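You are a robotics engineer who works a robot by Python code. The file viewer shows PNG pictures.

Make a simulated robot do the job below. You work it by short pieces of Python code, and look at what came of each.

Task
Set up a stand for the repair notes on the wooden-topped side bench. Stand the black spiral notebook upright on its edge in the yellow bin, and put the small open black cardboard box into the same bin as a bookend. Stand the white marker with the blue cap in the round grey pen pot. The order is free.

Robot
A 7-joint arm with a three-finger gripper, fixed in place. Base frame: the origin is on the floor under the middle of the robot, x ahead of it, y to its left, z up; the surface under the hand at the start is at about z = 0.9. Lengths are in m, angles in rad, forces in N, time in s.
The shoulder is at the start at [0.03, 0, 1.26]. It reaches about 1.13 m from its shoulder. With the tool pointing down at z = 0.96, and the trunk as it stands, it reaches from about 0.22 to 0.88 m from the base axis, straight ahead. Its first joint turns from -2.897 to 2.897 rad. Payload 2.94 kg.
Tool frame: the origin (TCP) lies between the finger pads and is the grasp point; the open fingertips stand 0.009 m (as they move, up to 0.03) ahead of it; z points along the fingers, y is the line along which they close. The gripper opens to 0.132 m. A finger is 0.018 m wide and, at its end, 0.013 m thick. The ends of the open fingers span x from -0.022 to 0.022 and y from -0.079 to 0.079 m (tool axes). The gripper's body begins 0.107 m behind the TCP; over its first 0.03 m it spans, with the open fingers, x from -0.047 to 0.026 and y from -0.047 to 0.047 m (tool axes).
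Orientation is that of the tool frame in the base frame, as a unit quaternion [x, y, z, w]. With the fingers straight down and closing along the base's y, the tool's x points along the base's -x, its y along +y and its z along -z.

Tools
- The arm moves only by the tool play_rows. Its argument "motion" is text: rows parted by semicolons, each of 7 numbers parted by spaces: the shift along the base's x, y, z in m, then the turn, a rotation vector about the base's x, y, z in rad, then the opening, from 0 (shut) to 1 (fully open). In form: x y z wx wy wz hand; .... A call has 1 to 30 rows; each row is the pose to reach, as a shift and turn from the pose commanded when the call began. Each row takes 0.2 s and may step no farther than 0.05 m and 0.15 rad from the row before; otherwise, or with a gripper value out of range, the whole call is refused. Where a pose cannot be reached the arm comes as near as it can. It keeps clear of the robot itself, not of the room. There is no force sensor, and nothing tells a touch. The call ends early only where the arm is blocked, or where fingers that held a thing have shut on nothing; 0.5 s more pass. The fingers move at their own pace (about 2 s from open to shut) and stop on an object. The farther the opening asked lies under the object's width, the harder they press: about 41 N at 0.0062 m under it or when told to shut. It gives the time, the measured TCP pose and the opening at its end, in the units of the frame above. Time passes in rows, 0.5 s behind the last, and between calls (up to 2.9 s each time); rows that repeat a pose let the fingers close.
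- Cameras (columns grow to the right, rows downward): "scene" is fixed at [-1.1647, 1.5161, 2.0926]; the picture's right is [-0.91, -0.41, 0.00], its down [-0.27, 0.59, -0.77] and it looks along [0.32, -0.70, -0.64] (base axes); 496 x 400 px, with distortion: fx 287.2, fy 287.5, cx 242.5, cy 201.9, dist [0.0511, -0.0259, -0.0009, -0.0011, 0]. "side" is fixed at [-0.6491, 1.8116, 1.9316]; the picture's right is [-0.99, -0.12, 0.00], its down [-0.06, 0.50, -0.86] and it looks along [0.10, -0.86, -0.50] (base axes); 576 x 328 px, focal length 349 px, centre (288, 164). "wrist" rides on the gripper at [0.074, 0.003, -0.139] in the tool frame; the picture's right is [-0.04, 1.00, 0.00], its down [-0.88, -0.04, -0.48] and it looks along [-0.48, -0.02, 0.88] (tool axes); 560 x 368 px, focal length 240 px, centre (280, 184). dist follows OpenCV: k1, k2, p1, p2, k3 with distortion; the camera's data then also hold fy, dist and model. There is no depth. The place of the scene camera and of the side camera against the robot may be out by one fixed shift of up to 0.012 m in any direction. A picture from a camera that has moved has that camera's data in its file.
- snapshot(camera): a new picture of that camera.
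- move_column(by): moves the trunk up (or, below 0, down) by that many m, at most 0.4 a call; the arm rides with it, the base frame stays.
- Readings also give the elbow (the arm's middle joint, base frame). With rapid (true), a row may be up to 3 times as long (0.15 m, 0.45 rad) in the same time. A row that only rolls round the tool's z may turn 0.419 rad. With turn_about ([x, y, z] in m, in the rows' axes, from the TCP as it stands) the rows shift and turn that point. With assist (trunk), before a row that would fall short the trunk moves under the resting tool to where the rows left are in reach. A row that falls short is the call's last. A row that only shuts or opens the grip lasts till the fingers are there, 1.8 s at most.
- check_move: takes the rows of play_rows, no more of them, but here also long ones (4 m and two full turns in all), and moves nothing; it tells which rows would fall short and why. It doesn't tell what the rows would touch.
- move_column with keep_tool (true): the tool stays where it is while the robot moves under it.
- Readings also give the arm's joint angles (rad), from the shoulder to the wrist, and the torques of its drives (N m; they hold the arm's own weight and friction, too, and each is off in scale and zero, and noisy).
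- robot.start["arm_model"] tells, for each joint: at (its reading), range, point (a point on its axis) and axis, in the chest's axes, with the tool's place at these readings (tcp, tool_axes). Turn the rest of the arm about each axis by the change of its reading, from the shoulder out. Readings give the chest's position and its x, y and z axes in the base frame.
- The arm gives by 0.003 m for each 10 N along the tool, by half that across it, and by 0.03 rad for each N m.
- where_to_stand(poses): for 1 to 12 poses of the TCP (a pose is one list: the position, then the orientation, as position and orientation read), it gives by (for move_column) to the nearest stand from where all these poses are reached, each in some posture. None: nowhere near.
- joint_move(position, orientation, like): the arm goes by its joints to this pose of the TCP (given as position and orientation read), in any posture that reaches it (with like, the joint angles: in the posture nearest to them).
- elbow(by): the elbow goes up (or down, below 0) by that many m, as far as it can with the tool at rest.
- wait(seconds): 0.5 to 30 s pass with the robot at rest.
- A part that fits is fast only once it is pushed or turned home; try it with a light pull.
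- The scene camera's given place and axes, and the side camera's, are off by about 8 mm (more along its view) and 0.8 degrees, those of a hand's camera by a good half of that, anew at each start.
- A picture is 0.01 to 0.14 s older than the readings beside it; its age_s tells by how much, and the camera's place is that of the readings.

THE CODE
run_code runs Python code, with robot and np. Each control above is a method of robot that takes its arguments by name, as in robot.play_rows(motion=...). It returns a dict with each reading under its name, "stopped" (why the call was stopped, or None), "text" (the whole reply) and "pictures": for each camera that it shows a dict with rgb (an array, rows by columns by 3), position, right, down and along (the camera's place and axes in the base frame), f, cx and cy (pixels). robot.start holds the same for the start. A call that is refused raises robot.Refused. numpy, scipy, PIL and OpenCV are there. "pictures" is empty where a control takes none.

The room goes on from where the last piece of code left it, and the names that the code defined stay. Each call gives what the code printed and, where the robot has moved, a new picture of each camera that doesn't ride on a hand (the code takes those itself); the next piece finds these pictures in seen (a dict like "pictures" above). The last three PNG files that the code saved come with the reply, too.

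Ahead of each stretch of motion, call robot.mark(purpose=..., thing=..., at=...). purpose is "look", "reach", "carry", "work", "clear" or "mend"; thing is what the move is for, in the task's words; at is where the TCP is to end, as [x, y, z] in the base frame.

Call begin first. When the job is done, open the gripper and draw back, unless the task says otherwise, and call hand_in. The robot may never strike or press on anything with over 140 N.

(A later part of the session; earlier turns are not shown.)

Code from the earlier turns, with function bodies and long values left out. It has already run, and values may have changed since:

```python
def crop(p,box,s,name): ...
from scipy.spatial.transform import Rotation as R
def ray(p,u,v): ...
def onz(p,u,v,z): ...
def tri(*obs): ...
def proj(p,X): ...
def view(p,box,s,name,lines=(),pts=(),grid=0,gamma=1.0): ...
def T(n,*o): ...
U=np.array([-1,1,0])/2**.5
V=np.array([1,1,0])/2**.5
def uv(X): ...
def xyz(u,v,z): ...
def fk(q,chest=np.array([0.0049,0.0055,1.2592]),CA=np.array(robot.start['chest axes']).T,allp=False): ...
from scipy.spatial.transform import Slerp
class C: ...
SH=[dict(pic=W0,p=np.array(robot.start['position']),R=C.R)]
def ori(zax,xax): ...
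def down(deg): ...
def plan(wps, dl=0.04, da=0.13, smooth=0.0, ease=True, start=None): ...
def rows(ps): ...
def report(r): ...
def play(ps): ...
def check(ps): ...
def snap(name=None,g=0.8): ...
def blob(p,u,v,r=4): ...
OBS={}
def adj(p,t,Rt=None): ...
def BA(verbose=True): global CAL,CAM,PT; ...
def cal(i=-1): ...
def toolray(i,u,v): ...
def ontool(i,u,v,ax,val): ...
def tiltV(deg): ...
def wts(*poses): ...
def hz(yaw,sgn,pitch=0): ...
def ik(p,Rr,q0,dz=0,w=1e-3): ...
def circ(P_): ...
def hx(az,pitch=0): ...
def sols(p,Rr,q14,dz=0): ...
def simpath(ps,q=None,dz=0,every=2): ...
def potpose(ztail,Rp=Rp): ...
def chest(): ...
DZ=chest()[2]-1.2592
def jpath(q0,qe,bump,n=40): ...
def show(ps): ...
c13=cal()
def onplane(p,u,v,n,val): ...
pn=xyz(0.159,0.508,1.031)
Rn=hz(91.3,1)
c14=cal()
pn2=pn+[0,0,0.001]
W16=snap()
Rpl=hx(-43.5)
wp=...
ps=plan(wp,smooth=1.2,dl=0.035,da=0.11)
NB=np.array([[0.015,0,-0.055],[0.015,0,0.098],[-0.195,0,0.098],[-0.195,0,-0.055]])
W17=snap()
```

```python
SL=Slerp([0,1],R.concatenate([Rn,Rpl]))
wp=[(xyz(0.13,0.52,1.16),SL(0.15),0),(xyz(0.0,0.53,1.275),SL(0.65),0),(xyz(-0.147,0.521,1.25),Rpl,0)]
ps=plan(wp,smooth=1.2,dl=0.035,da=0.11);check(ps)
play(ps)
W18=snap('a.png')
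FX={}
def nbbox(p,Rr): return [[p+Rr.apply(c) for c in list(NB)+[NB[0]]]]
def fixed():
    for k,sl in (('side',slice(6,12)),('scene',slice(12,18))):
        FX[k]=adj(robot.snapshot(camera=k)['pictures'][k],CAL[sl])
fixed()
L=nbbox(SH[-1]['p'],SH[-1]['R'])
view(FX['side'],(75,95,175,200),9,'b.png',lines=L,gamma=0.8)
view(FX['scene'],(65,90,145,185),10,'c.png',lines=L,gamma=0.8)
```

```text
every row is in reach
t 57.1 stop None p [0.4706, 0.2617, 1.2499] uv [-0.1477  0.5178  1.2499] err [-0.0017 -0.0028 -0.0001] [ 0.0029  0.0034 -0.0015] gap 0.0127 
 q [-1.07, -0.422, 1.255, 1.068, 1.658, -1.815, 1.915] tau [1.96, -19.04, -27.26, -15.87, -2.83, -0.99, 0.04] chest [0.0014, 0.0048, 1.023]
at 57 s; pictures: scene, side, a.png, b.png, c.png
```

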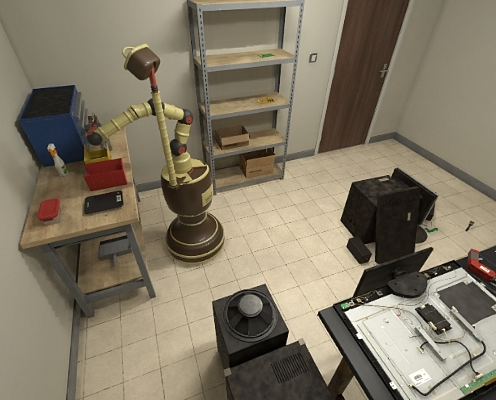

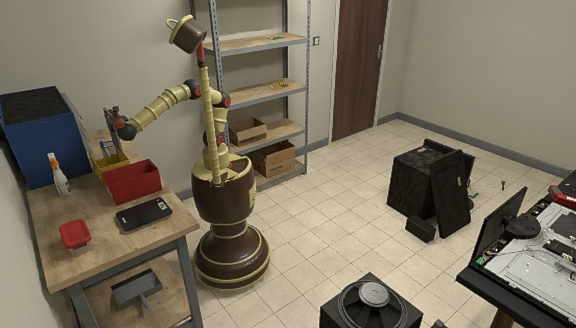

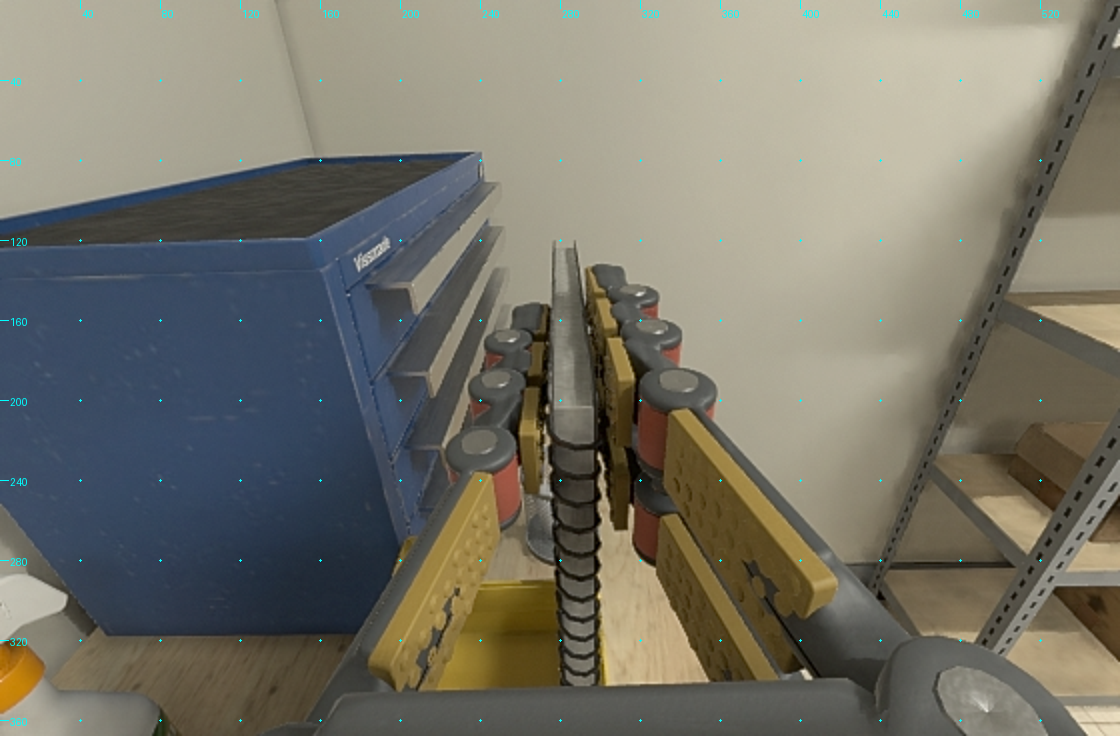

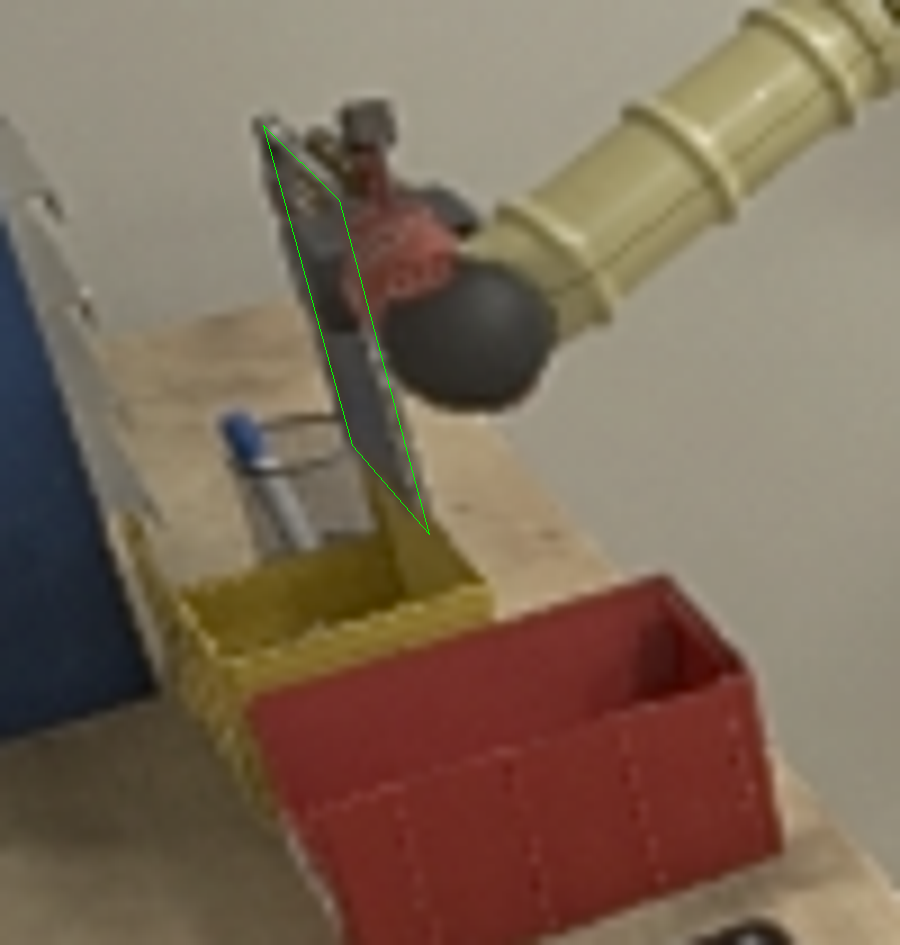

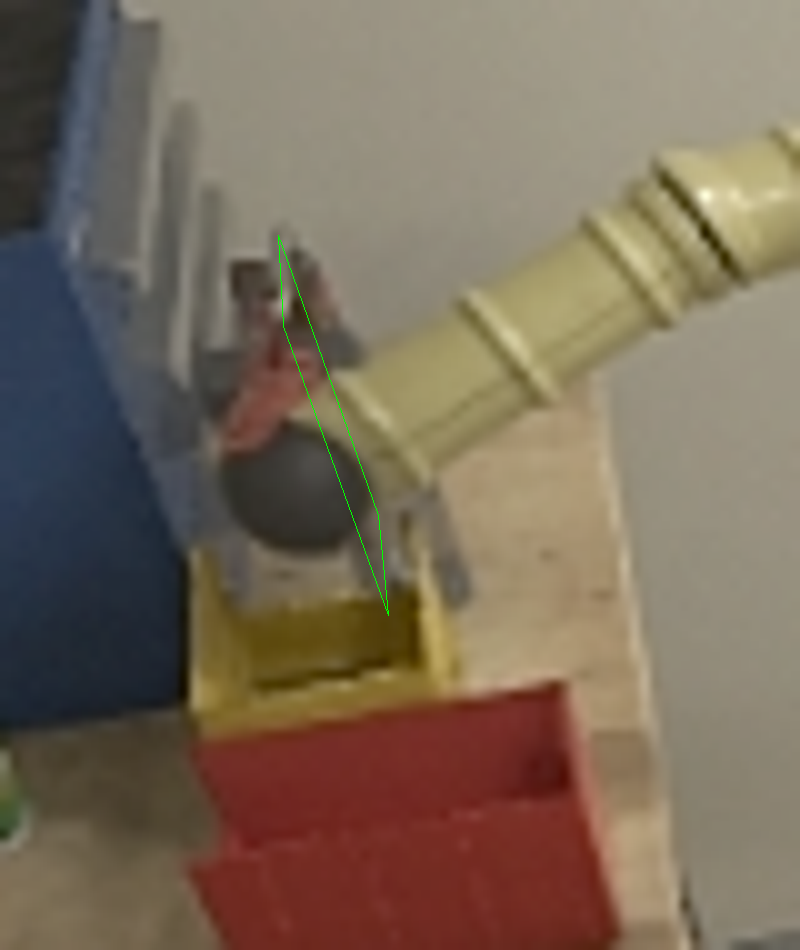

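```python
c18=cal()
rim=[xyz(-0.285,0.5045,1.029),xyz(-0.055,0.4985,1.029),xyz(-0.051,0.647,1.029),xyz(-0.281,0.652,1.029)]
view(c18,(180,240,340,350),7,'a.png',lines=[rim],grid=10)
view(c18,(180,240,340,350),7,'b.png',grid=10)
print('nb centre line',ontool(-1,287,203,2,-0.05),ontool(-1,289.5,338,2,-0.05),ontool(-1,282,122,2,0.097))
print('edges',ontool(-1,276.3,203,2,-0.05),ontool(-1,298,203,2,-0.05))
print('top edge x', ontool(-1,282,120.3,2,0.098))
```

```text
nb centre line [ 0.0126  0.0007 -0.05  ] [-0.0945 -0.0005 -0.05  ] [0.0125 0.0003 0.097 ]
edges [ 0.0128 -0.0041 -0.05  ] [ 0.0124  0.0057 -0.05  ]
top edge x [0.0139 0.0004 0.098 ]
at 57 s; pictures: a.png, b.png
```

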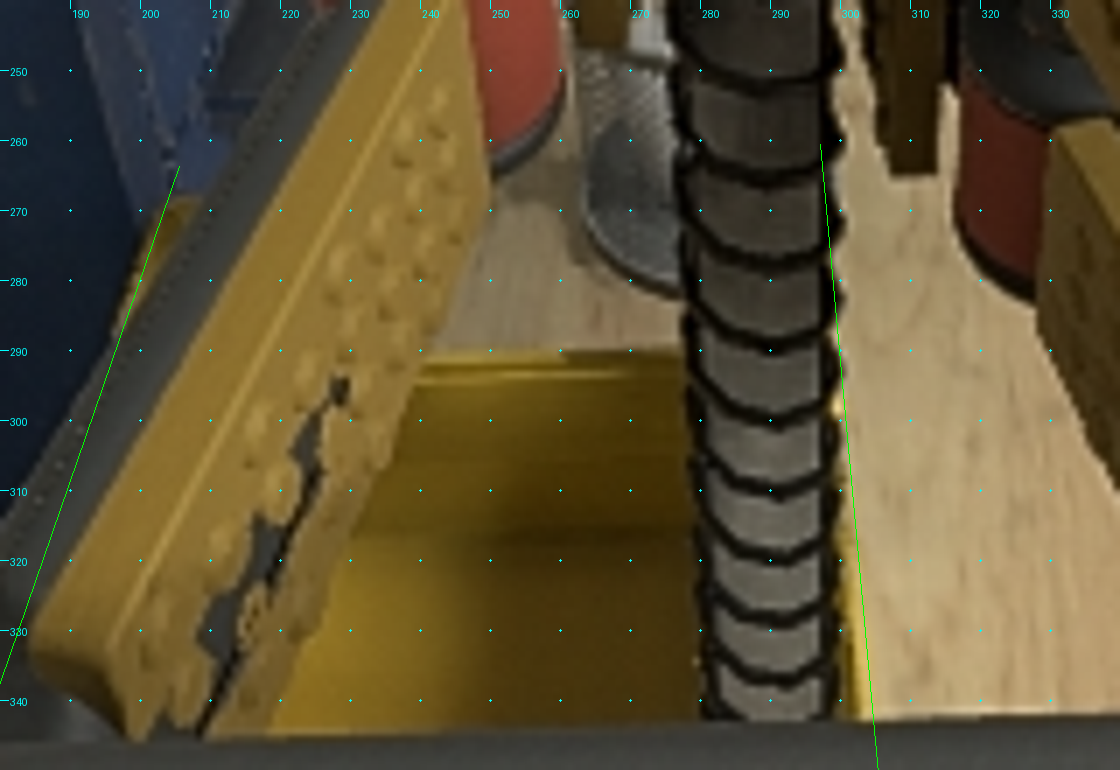

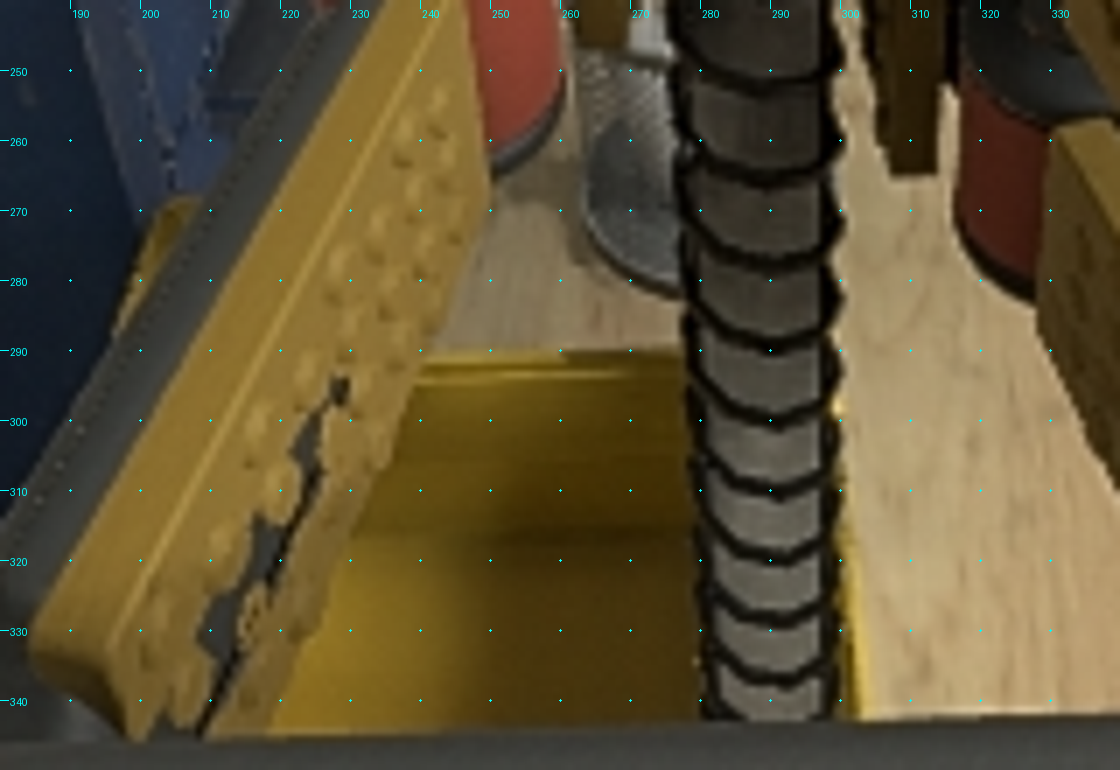

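```python
play(plan([(xyz(-0.147,0.5215,1.172),Rpl,0)],dl=0.03))
W19=snap()
c19=cal()
bx=[xyz(-0.1935,0.5412,.9635),xyz(-0.1393,0.5403,.9635),xyz(-0.1377,0.6337,.9635),xyz(-0.1921,0.6352,.9635),xyz(-0.1935,0.5412,.9635)]
view(c19,(190,210,350,350),6,'a.png',lines=[rim,bx],grid=10,gamma=0.7)
view(c19,(190,210,350,350),6,'b.png',grid=10,gamma=0.7)
fixed();view(FX['side'],(75,105,185,210),9,'c.png',gamma=0.8)
```

```text
t 58.3 stop None p [0.4713, 0.2626, 1.1728] uv [-0.1476  0.5189  1.1728] err [-0.0014 -0.0022  0.0008] [ 0.0005  0.0013 -0.0002] gap 0.0127 
 q [-1.066, -0.393, 1.34, 1.098, 1.691, -1.799, 2.063] tau [2.57, -21.1, -28.31, -15.74, -2.68, -1.51, -0.09] chest [0.0015, 0.0047, 1.023]
at 58 s; pictures: scene, side, a.png, b.png, c.png
```

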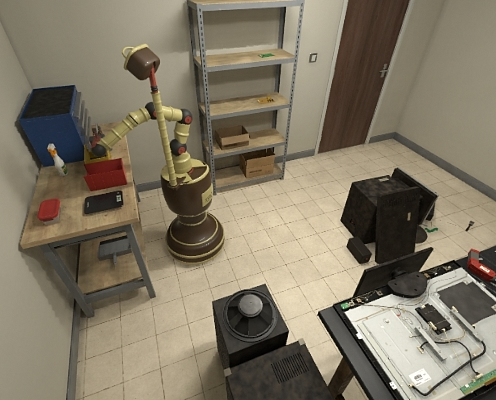

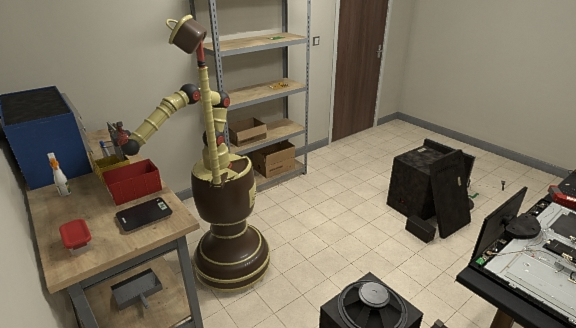

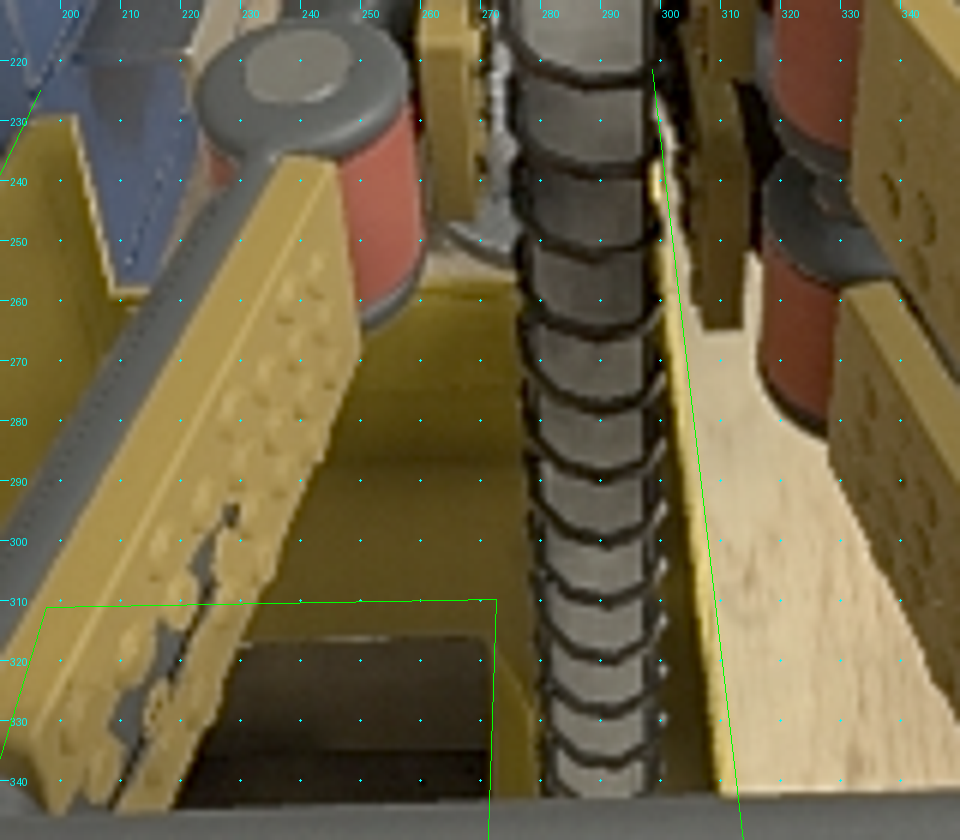

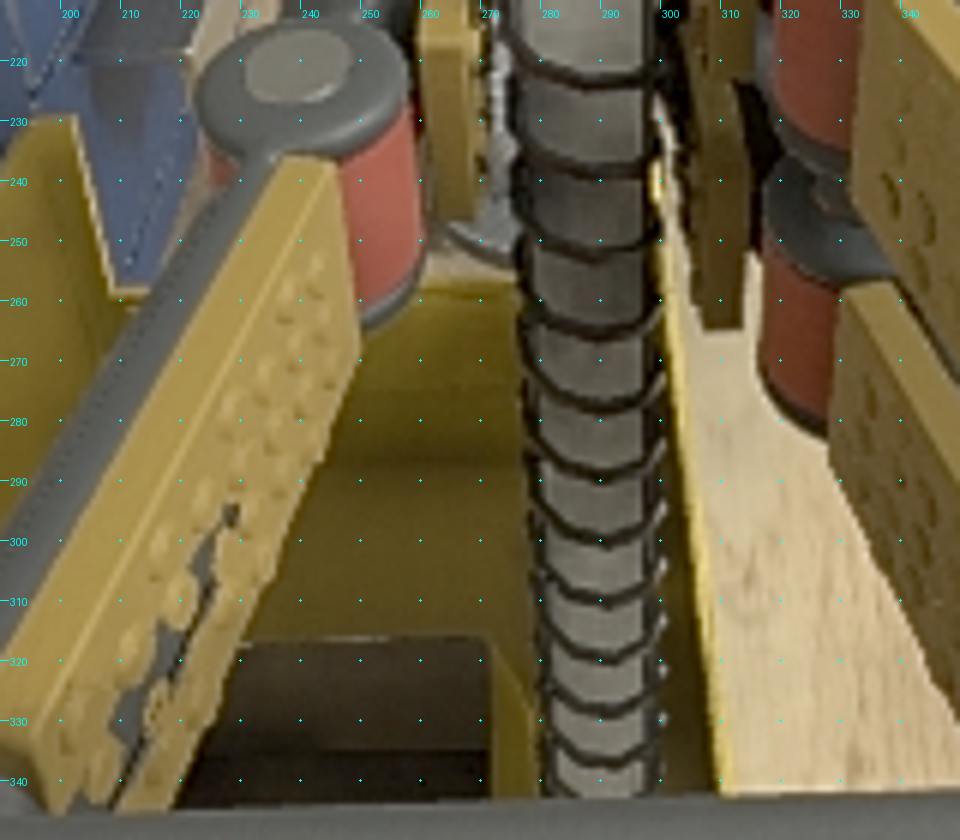

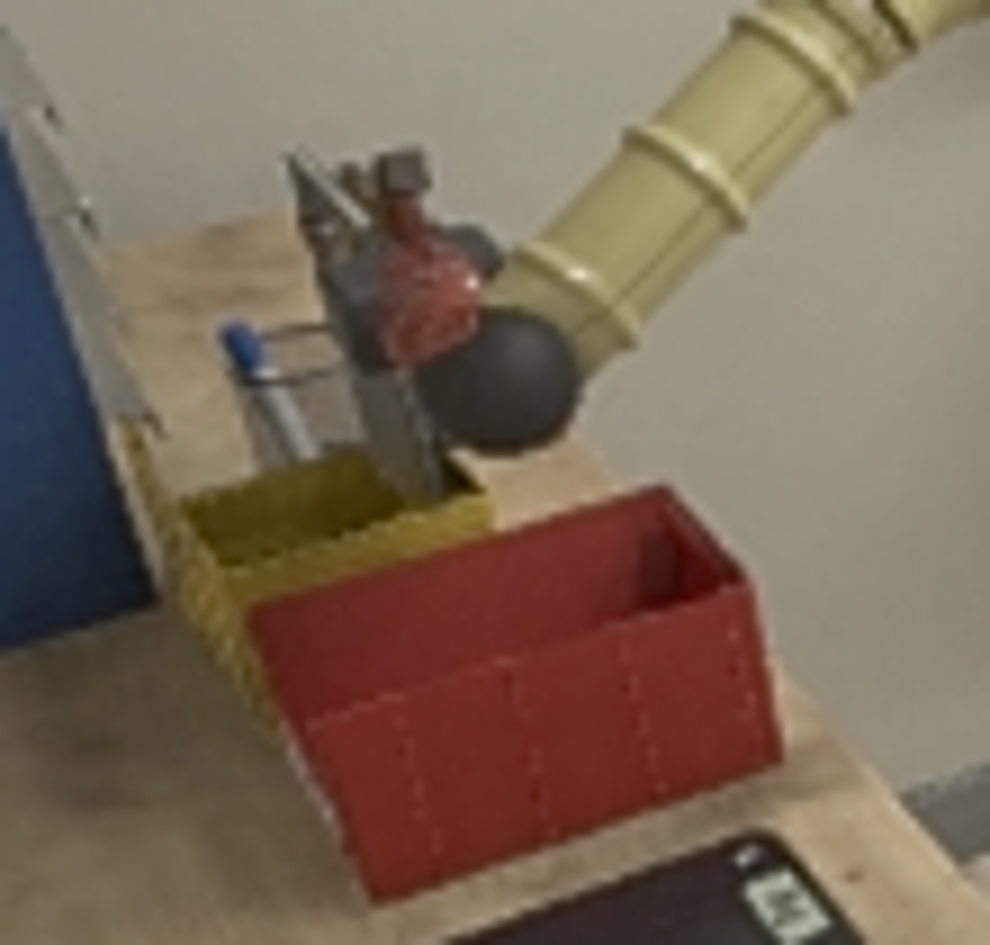

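```python
view(c19,(0,0,560,368),2,'a.png',grid=40)
c6=cal(6);c4=CAM[4];c5=cal(5)
# known lines along V: (u,z) from the earlier views
print('chest base',uv(onz(c6,214,215,.907)),uv(onz(c6,228,293,.907)),uv(onz(CAM[1],84,117,.907)),uv(onz(CAM[1],125,195,.907)))
print('chest base now',uv(onz(c18,54,317.5,.907)),uv(onz(c18,170,317,.907)),'z .9',uv(onz(c18,54,317.5,.9)),uv(onz(c18,170,317,.9)))
print('front floor then',uv(onz(c5,110,59,.91)),uv(onz(c5,145,190,.91)),'now',uv(onz(c18,260,317,.91)),uv(onz(c19,260,287.5,.91)),uv(tri((c18,260,317),(c19,256,287.5))[0]))
print('lip',uv(tri((c18,260,290),(c19,255,256))[0]), uv(PT['lip']))
print('tip',uv(tri((c18,207.5,268),(c19,203,229))[0]), uv(PT['yA']), uv(tri((cal(10),226.5,110),(c19,203,229))[0]))
print('box then',[uv(onz(c6,*q,.9635)) for q in [(253.5,83),(307,82.5),(305.5,164.5),(258.5,165.5)]],'now',[uv(onz(c19,272,316,z)) for z in (.9635,.958,.953)])
print('box top tri',uv(tri((c6,253.5,83),(cal(9),153.5,254))[0]),uv(tri((c6,258.5,165.5),(cal(9),191,214.5))[0]),uv(tri((c6,305.5,164.5),(cal(9),163,208.5))[0]))
print('rim tri',uv(tri((c6,435,29.5),(cal(9),17.5,221))[0]),uv(tri((c6,122.5,43),(cal(10),131,170))[0]))
```

```text
chest base [-0.2818  0.75    0.907 ] [-0.2819  0.949   0.907 ] [-0.2817  0.6696  0.907 ] [-0.28    0.8398  0.907 ]
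chest base now [-0.2705  0.958   0.907 ] [-0.27   0.738  0.907] z .9 [-0.2749  0.9655  0.9   ] [-0.2744  0.7417  0.9   ]
front floor then [-0.2779  0.5102  0.91  ] [-0.2835  0.6079  0.91  ] now [-0.267   0.5724  0.91  ] [-0.2677  0.5683  0.91  ] [-0.2613  0.5722  0.9186]
lip [-0.2699  0.5688  0.9782] [-0.284   0.6405  0.9748]
tip [-0.2786  0.6463  1.0231] [-0.278   0.648   1.0351] [-0.2827  0.6458  1.0232]
box then [array([-0.1958,  0.5398,  0.9635]), array([-0.1395,  0.5401,  0.9635]), array([-0.1377,  0.6344,  0.9635]), array([-0.196 ,  0.6348,  0.9635])] now [array([-0.1857,  0.5416,  0.9635]), array([-0.1892,  0.5421,  0.958 ]), array([-0.1924,  0.5425,  0.953 ])]
box top tri [-0.1969  0.5418  0.9593] [-0.1953  0.6338  0.9587] [-0.136   0.634   0.9573]
rim tri [-0.0503  0.4973  1.0226] [-0.2872  0.5035  1.0241]
at 58 s; pictures: a.png
```

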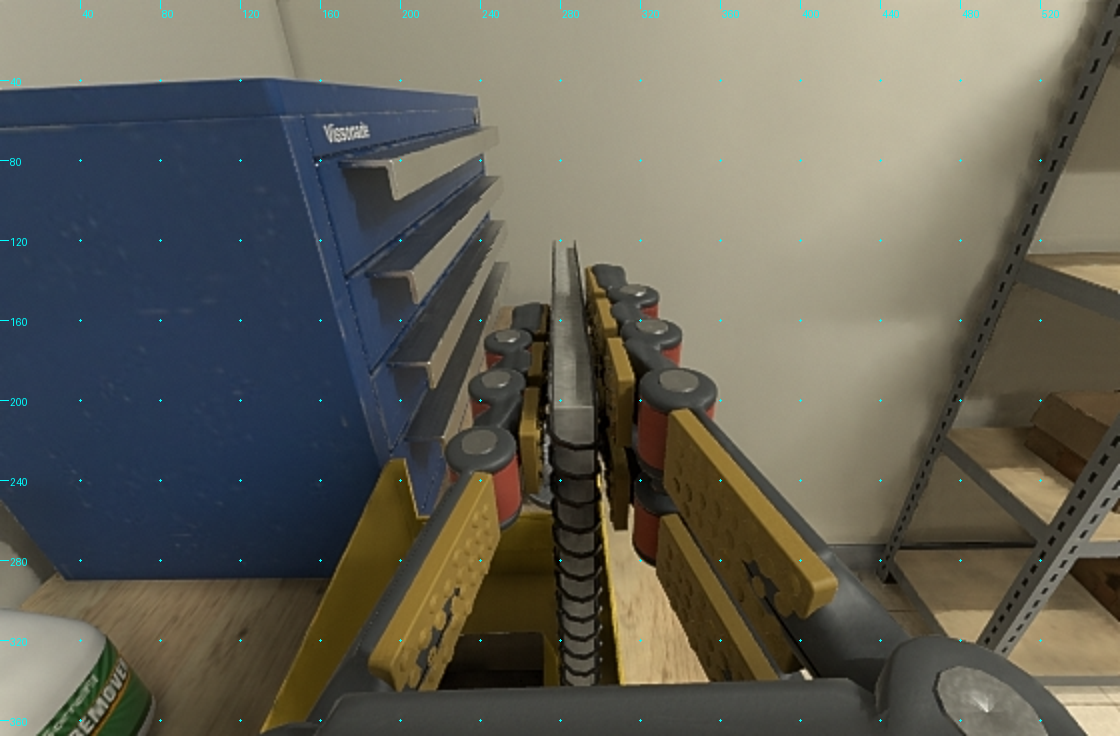

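```python
print(len(SH))
OBS['k9']={7:(512,149.7),0:(122,129),10:(49.5,348.5),11:(127,345.5)}
OBS['k10']={7:(296.5,284.8),4:(78.8,156.3),6:(74.3,149.3),8:(300.3,331.3)}
OBS['k11']={7:(299.5,219.8),8:(302.5,259.7),11:(338,336.5)}
OBS['k12']={7:(408,133),8:(450.5,151.5),0:(90,159.7)}
OBS['k1'].update({4:(465.5,218),6:(468.3,219.7)})
OBS['kch']={18:(54,317.5),19:(32,289),6:(229,296),4:(231,291)}
OBS['yA2']={18:(207.5,268),19:(203,229),10:(226.5,110),1:(5,118),0:(177.5,233.5)}
OBS['h1']={19:(198,99),18:(207,156),9:(246,52),11:(249,40)}
OBS['h2']={19:(208,151),18:(215.5,198),9:(253.5,124),11:(256,107)}
OBS['h3']={19:(216,193),10:(250,90),11:(262,160)}
OBS['yD'].update({6:(435,29.5),9:(17.5,221),11:(41,197.5)})
OBS['yC'].update({9:(116.5,165),11:(126.5,151),10:(83.5,101.5)})
OBS['rC'].update({17:(236,140)})
OBS['nC'].update({13:(280.7,181),14:(287.3,120.5)})
OBS['rib2']={12:(87,224),13:(145,233),14:(135,178.5)}
OBS['rib3']={12:(21,257),13:(99,273),14:(84,221)}
OBS['krc']={12:(140,197),13:(179,201),14:(171,146.5)}
OBS['bx']={6:(253.5,83),9:(153.5,254),19:(272,316)}
del OBS['yA']
CAL_old=CAL.copy()
BA()
```

```text
20
cal [-0.0037 -0.0046  0.0064 -0.0087 -0.0073 -0.0054  0.0005 -0.0066 -0.0058
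 -0.0065 -0.0002  0.0107  0.0039 -0.0043 -0.0044  0.0049  0.0055 -0.0024
  0.9005] cost 499.5124911284825
k1 [0.516  0.5733 0.9008] [0.0405 0.7703 0.9008] [ 0.3  0.3  0.4  0.1 61.5 63.6]
k3 [0.3745 0.645  0.9006] [0.1913 0.7209 0.9006] [0.1 0.  0.1 0.1]
k4 [0.4063 0.7299 0.9005] [0.2288 0.8035 0.9005] [0.  0.1 0. ]
k5 [0.4312 0.76   0.9004] [0.2325 0.8423 0.9004] [0.1 0.2 0.1 0.1]
k6 [0.5894 0.5344 0.9005] [-0.0389  0.7947  0.9005] [0.3 0.2 0.2]
k8 [0.71   0.3287 0.9005] [-0.2696  0.7344  0.9005] [0.2 0.1]
nA [0.4564 0.4055 1.0353] [-0.036   0.6095  1.0353] [1.5 0.5 0.3 0.3 0.6]
nB [0.3505 0.3005 1.035 ] [-0.0354  0.4604  1.035 ] [0.1 0.8 0. ]
nC [0.3071 0.5521 1.0371] [0.1732 0.6075 1.0371] [0.3 1.  0.6 0.3 0.5 0.3]
nD [0.2003 0.4463 1.0384] [0.1739 0.4572 1.0384] [0.1 0.1]
yB [0.5612 0.1564 1.0214] [-0.2862  0.5074  1.0214] [0.8 0.3 0.4 0.2]
yC [0.4942 0.4211 1.0228] [-0.0517  0.6472  1.0228] [0.4 0.6 0.3 0.4 0.3]
kyC [0.4944 0.4174 0.9005] [-0.0544  0.6447  0.9005] [0.9 0.6]
rA [0.4569 0.4559 1.0283] [-0.0007  0.6455  1.0283] [0.7 0.7 0.9 0.2 0.2]
rB [0.2967 0.2897 1.0232] [-0.005   0.4147  1.0232] [0.  0.2 0.2]
rC [0.3566 0.5582 1.0239] [0.1425 0.6469 1.0239] [1.1 0.4 0.8 0.6 0.3]
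m1 [ 0.6109 -0.0748  0.9087] [-0.4849  0.3791  0.9087] [0.  0.1 0.1]
m2 [ 0.6303 -0.0472  0.9114] [-0.4791  0.4123  0.9114] [0.1 0.3 0.1]
pot [0.6658 0.0893 0.9882] [-0.4077  0.5339  0.9882] [0.2 0.3]
b1 [0.4451 0.6029 0.9534] [0.1115 0.7411 0.9534] [0.2 0.6 0.4 1.8 0.8]
b2 [0.4483 0.6948 0.9537] [0.1743 0.8083 0.9537] [0.6 0.3 0.4 1.  0.5]
b3 [0.5042 0.6938 0.9515] [0.1341 0.8472 0.9515] [0.5 0.3 0.2 0.3 0.2]
b4 [0.4998 0.6006 0.9533] [0.0713 0.7781 0.9533] [0.7 0.3 0.1 0.4 0.1]
yD [0.3947 0.3149 1.0231] [-0.0564  0.5017  1.0231] [0.3 0.  0.7 1.2 0. ]
fl1 [0.5619 0.1608 0.895 ] [-0.2837  0.511   0.895 ] [0.6 0.4]
lip [0.6577 0.2538 0.9644] [-0.2856  0.6445  0.9644] [0.6 1.2 1. ]
k9 [0.4637 0.135  0.9003] [-0.2324  0.4234  0.9003] [0.1 0.1 0.1 0.1]
k10 [0.7768 0.1175 0.9006] [-0.4662  0.6324  0.9006] [0.  0.1 0.1 0.2]
k11 [0.6889 0.0329 0.9005] [-0.4639  0.5104  0.9005] [0.3 0.2 0. ]
k12 [0.5322 0.0356 0.9001] [-0.3511  0.4015  0.9001] [0.1 0.  0.2]
kch [0.8796 0.4796 0.9004] [-0.2828  0.9611  0.9004] [0.4 0.8 0.3 5.6]
yA2 [0.6582 0.2547 1.0222] [-0.2853  0.6455  1.0222] [1.5 2.1 3.  0.5 0.5]
h1 [0.6771 0.2118 1.1939] [-0.329   0.6286  1.1939] [0.1 1.1 0.2 0.5]
h2 [0.6774 0.2115 1.1248] [-0.3294  0.6286  1.1248] [0.4 0.3 0.2 0. ]
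h3 [0.6776 0.2117 1.0531] [-0.3294  0.6288  1.0531] [1.5 1.3 0.9]
rib2 [0.2889 0.4909 0.9074] [0.1428 0.5514 0.9074] [0.1 0.1 0.1]
rib3 [0.2481 0.4495 0.9061] [0.1424 0.4932 0.9061] [0.6 0.3 0.3]
krc [0.3565 0.554  0.9005] [0.1396 0.6438 0.9005] [0.4 1.  0.3]
bx [0.5239 0.2446 0.9544] [-0.1975  0.5434  0.9544] [0.4 4.9 0.8]
at 58 s; pictures: none, as the robot has not moved
```

```python
del OBS['k1'][4],OBS['k1'][6],OBS['kch'][4],OBS['bx'][9],OBS['yA2']
BA(False)
for n in ('nA','nB','nC','nD','yB','yC','yD','rA','rC','bx','kch'): print(n,uv(PT[n]),np.round([np.linalg.norm(proj(CAM[k],PT[n])[0]-q) for k,q in OBS[n].items()],1))
s=SH[15]
print('nb in tool',[s['R'].inv().apply(PT[n]-s['p']) for n in ('nA','nB','nC','nD')])
print('nb centre line',ontool(-1,287,203,2,-0.048),ontool(-1,289.5,338,2,-0.048),ontool(-1,282,122,2,0.1))
c19=CAM[19];s=SH[19]
tl=lambda X:s['R'].inv().apply(X-s['p'])
print('box top edge',tl(onz(c19,272,330,.956)),'box foot',tl(onz(c19,278.5,335,.92)),'rim in/out',tl(onz(c19,307.8,338,1.023)),tl(onz(c19,310,338,1.023)),tl(onz(c19,300.3,265,1.023)))
print('slot',uv(onz(CAM[6],279,71,.913)),uv(onz(CAM[6],279,47,.903)),uv(onz(CAM[6],279,38.5,1.023)),uv(onz(CAM[5],280,22,1.023)),uv(onz(CAM[5],280,51,.903)))
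```

```text
cal [-0.0026 -0.0046  0.0051 -0.0075 -0.0075 -0.0063 -0.0001 -0.0037 -0.0061
 -0.0068 -0.0016  0.009   0.0025 -0.0026 -0.0046  0.0048  0.0046 -0.0033
  0.9008] cost 41.45893925490961
nA [-0.0355  0.6079  1.0369] [1.4 0.7 0.1 0.2 0. ]
nB [-0.0351  0.4595  1.0357] [0.1 0.8 0. ]
nC [0.1735 0.6071 1.037 ] [0.1 0.8 0.6 0.5 0.4 0.1]
nD [0.1743 0.4565 1.0389] [0.1 0.1]
yB [-0.2856  0.5065  1.0232] [0.6 0.2 0.5 0.2]
yC [-0.0519  0.6459  1.0242] [0.3 0.7 0.3 0.7 0.2]
yD [-0.0559  0.4999  1.0243] [0.5 0.2 0.2 0.3 0.4]
rA [-0.0001  0.6439  1.0299] [0.4 1.3 1.1 0.3 0.6]
rC [0.1425 0.6466 1.0234] [1.2 0.3 1.  0.6 0.6]
bx [-0.1969  0.5418  0.9532] [0.1 0.1]
kch [-0.2801  0.9615  0.9008] [0.3 0.2 0.1]
nb in tool [array([-0.1955,  0.0045,  0.0987]), array([-0.1919,  0.0028, -0.0496]), array([0.0134, 0.0045, 0.1024]), array([ 0.0175,  0.0059, -0.0481])]
nb centre line [ 0.0135 -0.0014 -0.048 ] [-0.0885 -0.0022 -0.048 ] [ 0.0103 -0.0013  0.1   ]
box top edge [-0.2167 -0.0213  0.0313] box foot [-0.2527 -0.0149  0.0453] rim in/out [-0.1498  0.0145 -0.0152] [-0.1498  0.0165 -0.0152] [-0.1497  0.0148  0.067 ]
slot [-0.1693  0.5329  0.913 ] [-0.1689  0.5078  0.903 ] [-0.1693  0.5041  1.023 ] [-0.1697  0.5042  1.023 ] [-0.1686  0.5087  0.903 ]
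at 58 s; pictures: none, as the robot has not moved
```

```python
ax=Rpl.apply([0,0,1])
def lean(deg): return R.from_rotvec(ax*np.radians(deg))*hx(-43.5,-1.4)
print(uv(lean(6).apply([1,0,0])))
pf=xyz(-0.144,0.5055,1.0975);Rf=lean(6)
robot.mark(purpose='carry',thing='black spiral notebook',at=list(pf))
ps=plan([(xyz(-0.145,0.5215-0.195*np.sin(np.radians(2.5)),1.122),lean(2.5),0),(pf,Rf,0)],dl=0.018,smooth=0.5)
assert lean(6).apply([1,0,0])@V<0
check(ps);play(ps)
W20=snap('a.png')
view(W20,(190,100,360,350),4,'b.png',grid=10,gamma=0.7)
fixed();view(FX['side'],(75,105,185,210),9,'c.png',gamma=0.8)
```

```text
[ 0.0217 -0.1051  0.9942]
every row is in reach
t 59.8 stop None p [0.4571, 0.2535, 1.0997] uv [-0.144   0.5025  1.0997] err [-0.0022 -0.0021  0.0022] [0.0003 0.0021 0.0006] gap 0.0127 
 q [-1.082, -0.386, 1.452, 1.124, 1.716, -1.806, 2.311] tau [2.29, -19.27, -26.95, -14.53, -2.24, -2.21, -0.1] chest [0.0015, 0.0047, 1.023]
at 60 s; pictures: scene, side, a.png, b.png, c.png
```

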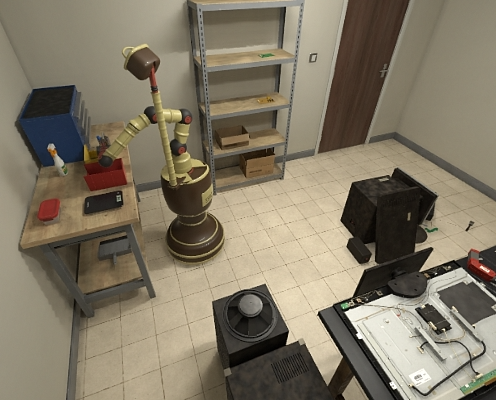

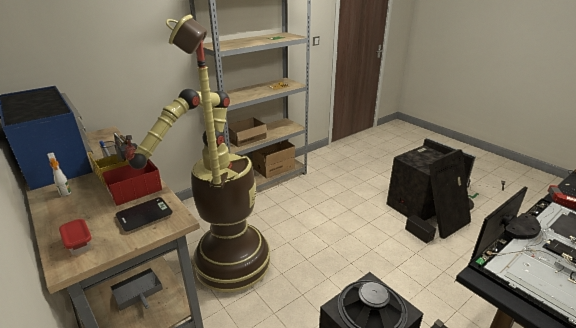

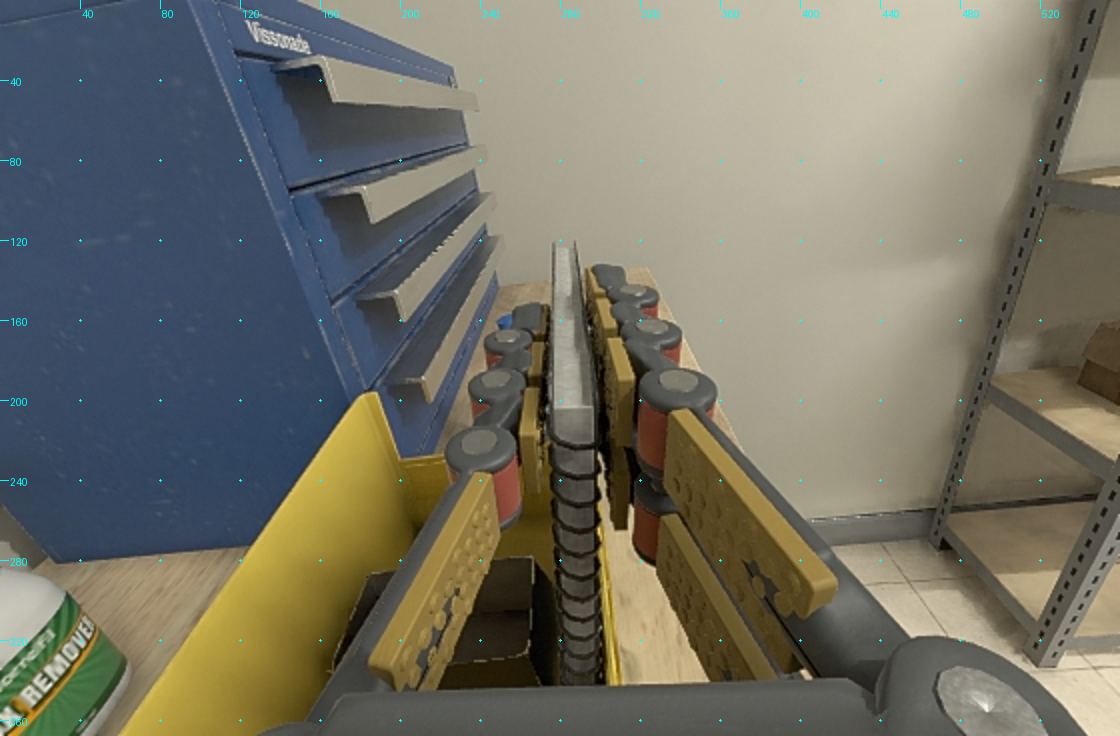

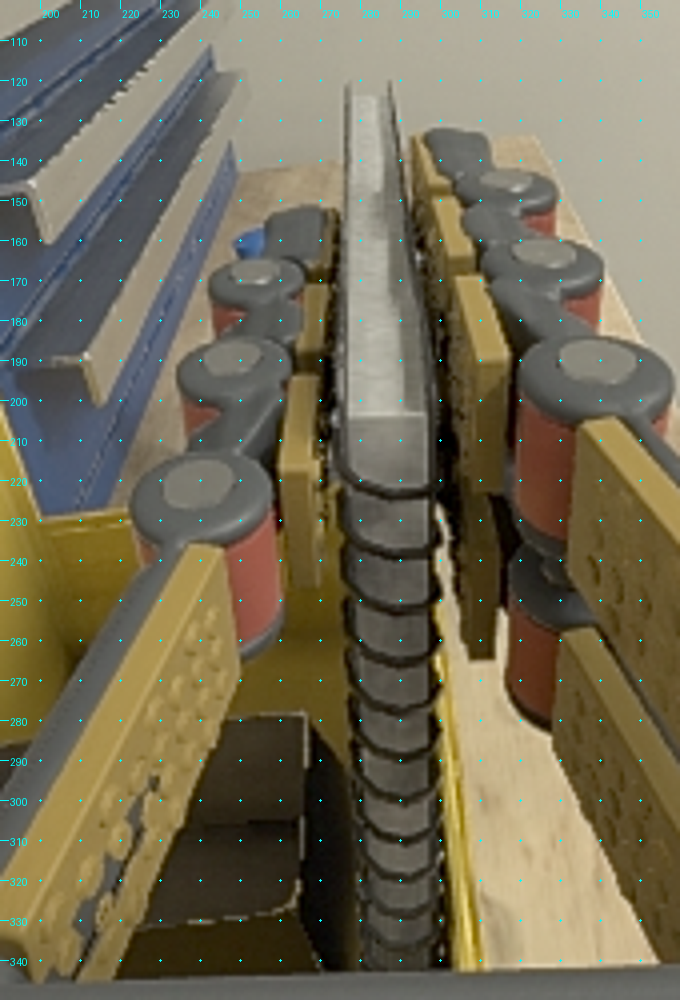

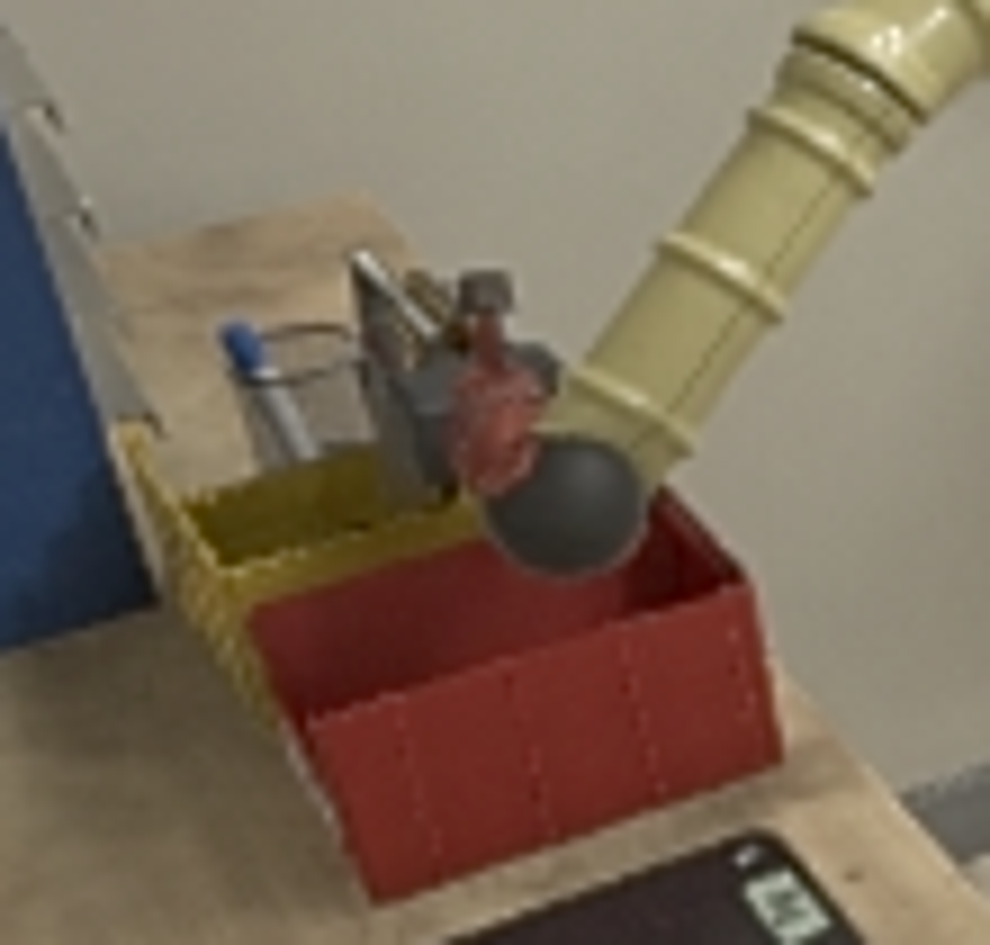

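```python
pend=xyz(-0.07,0.535,1.235)
robot.mark(purpose='clear',thing='black spiral notebook',at=list(pend))
pf2=pf-[0,0,0.0015];up=Rf.apply([1,0,0])
ps=[(pf2,Rf,0),(pf2,Rf,0.4)]+plan([(pf2+0.07*up+0.015*U,Rf,0.55),(pend,hx(-43.5,12),1.0)],dl=0.03,smooth=0.7,start=(pf2,Rf,0.4))
check(ps);play(ps)
W21=snap('a.png')
fixed();view(FX['side'],(20,110,210,270),6,'b.png',gamma=0.8);view(FX['scene'],(10,100,160,260),6,'c.png',gamma=0.8)
```

```text
every row is in reach
t 62.9 stop None p [0.4238, 0.3244, 1.2349] uv [-0.0703  0.5291  1.2349] err [-0.004  -0.0044 -0.0001] [ 0.0013  0.0039 -0.0061] gap 0.1319 
 q [-1.187, -0.305, 1.164, 0.949, 1.883, -1.878, 1.901] tau [1.9, -20.29, -25.75, -14.45, -2.01, -0.66, -0.19] chest [0.0009, 0.0049, 1.023]
at 63 s; pictures: scene, side, a.png, b.png, c.png
```

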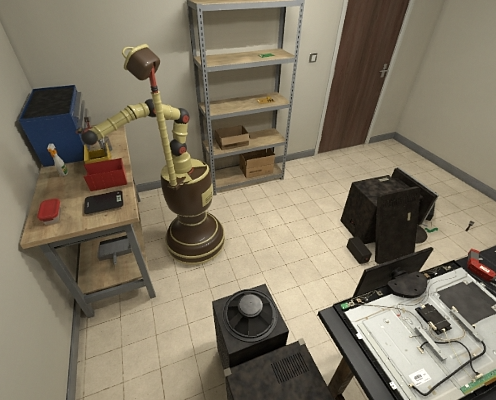

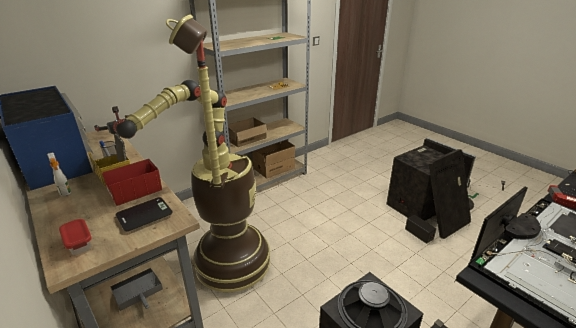

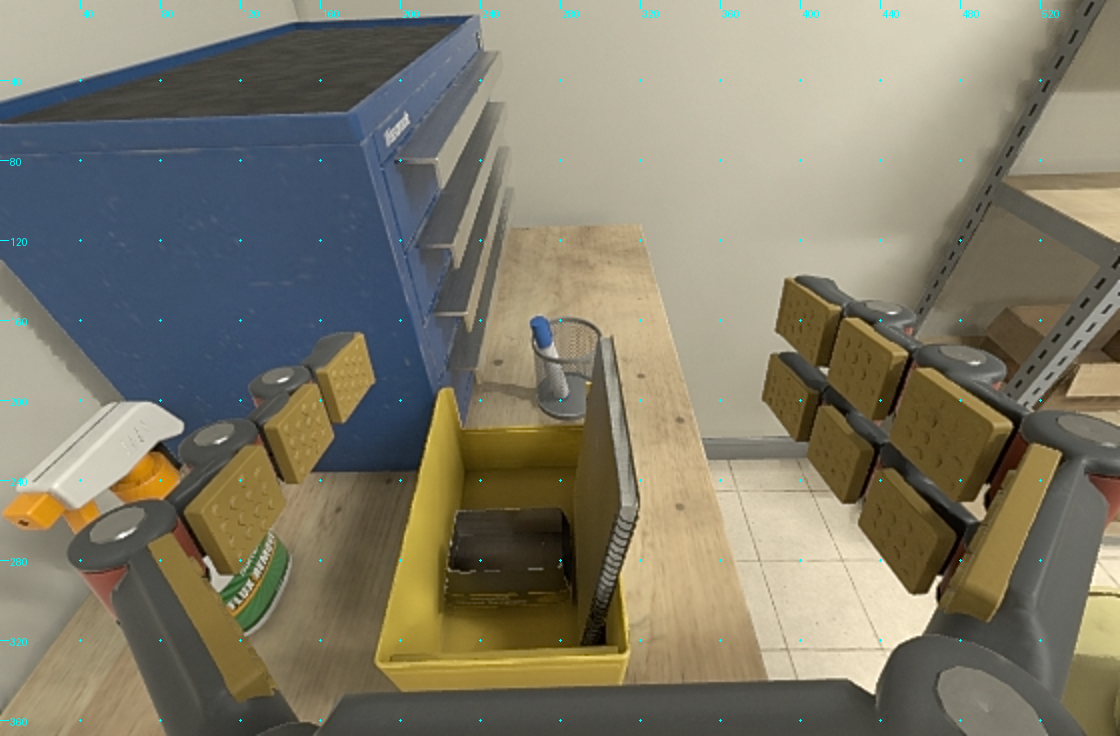

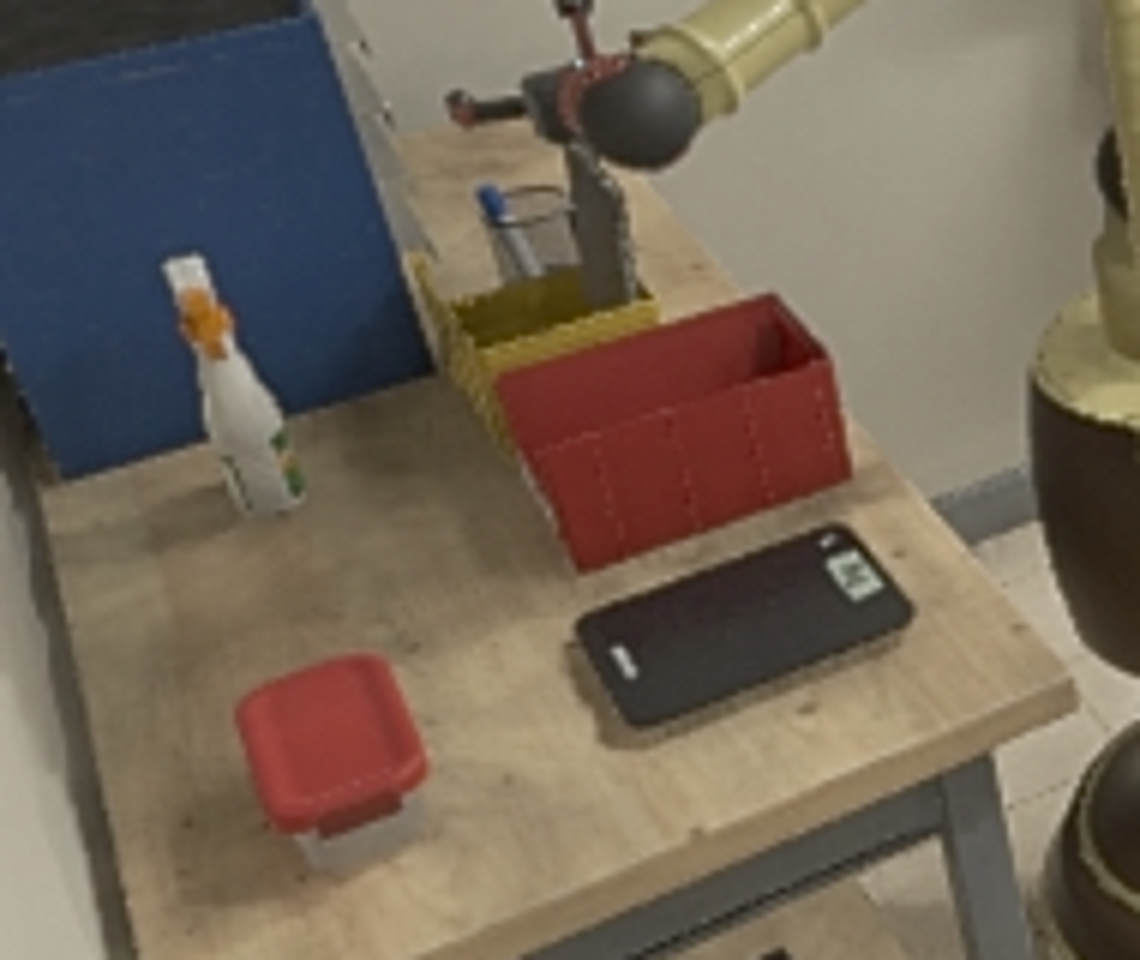

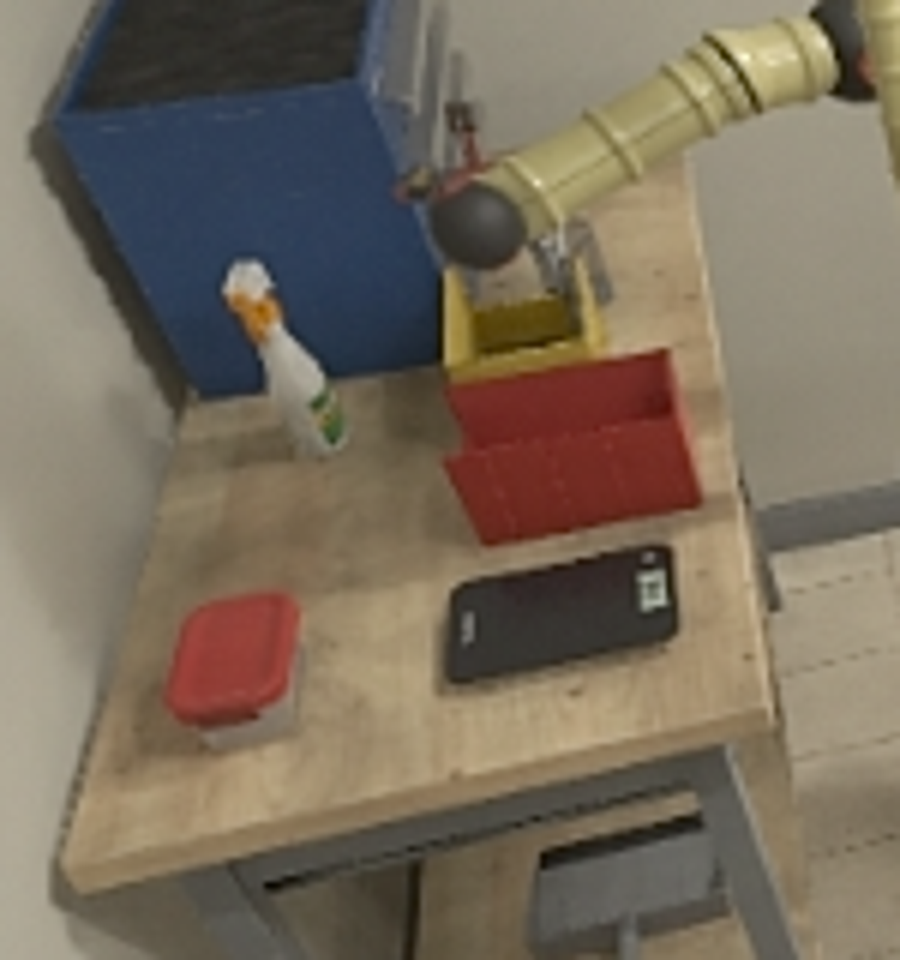

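```python
c=cal()
t=onz(c,314.5,253,1.112);print('top near',uv(t),'top far',uv(onz(c,303.5,168.5,1.112)))
b=onplane(c,297,321,U,t@U);d=t-b;print('low',uv(b),'lean deg',np.degrees(np.arccos(d[2]/np.linalg.norm(d))))
mt=tri((c,270,160),(cal(11),288,211))[0];mb=onz(cal(11),286.5,292,0.905);d=mt-mb;print(uv(mt),uv(mb),np.degrees(np.arccos(d[2]/np.linalg.norm(d))))
view(W21,(175,150,335,345),5,'a.png',gamma=0.65)
```

```text
top near [-0.0971  0.5017  1.112 ] top far [-0.2426  0.5032  1.112 ]
low [-0.0971  0.5177  0.9245] lean deg 4.874266254587195
[-0.3867  0.5647  1.0281] [-0.3899  0.5422  0.905 ] 10.45923699953166
at 63 s; pictures: a.png
```

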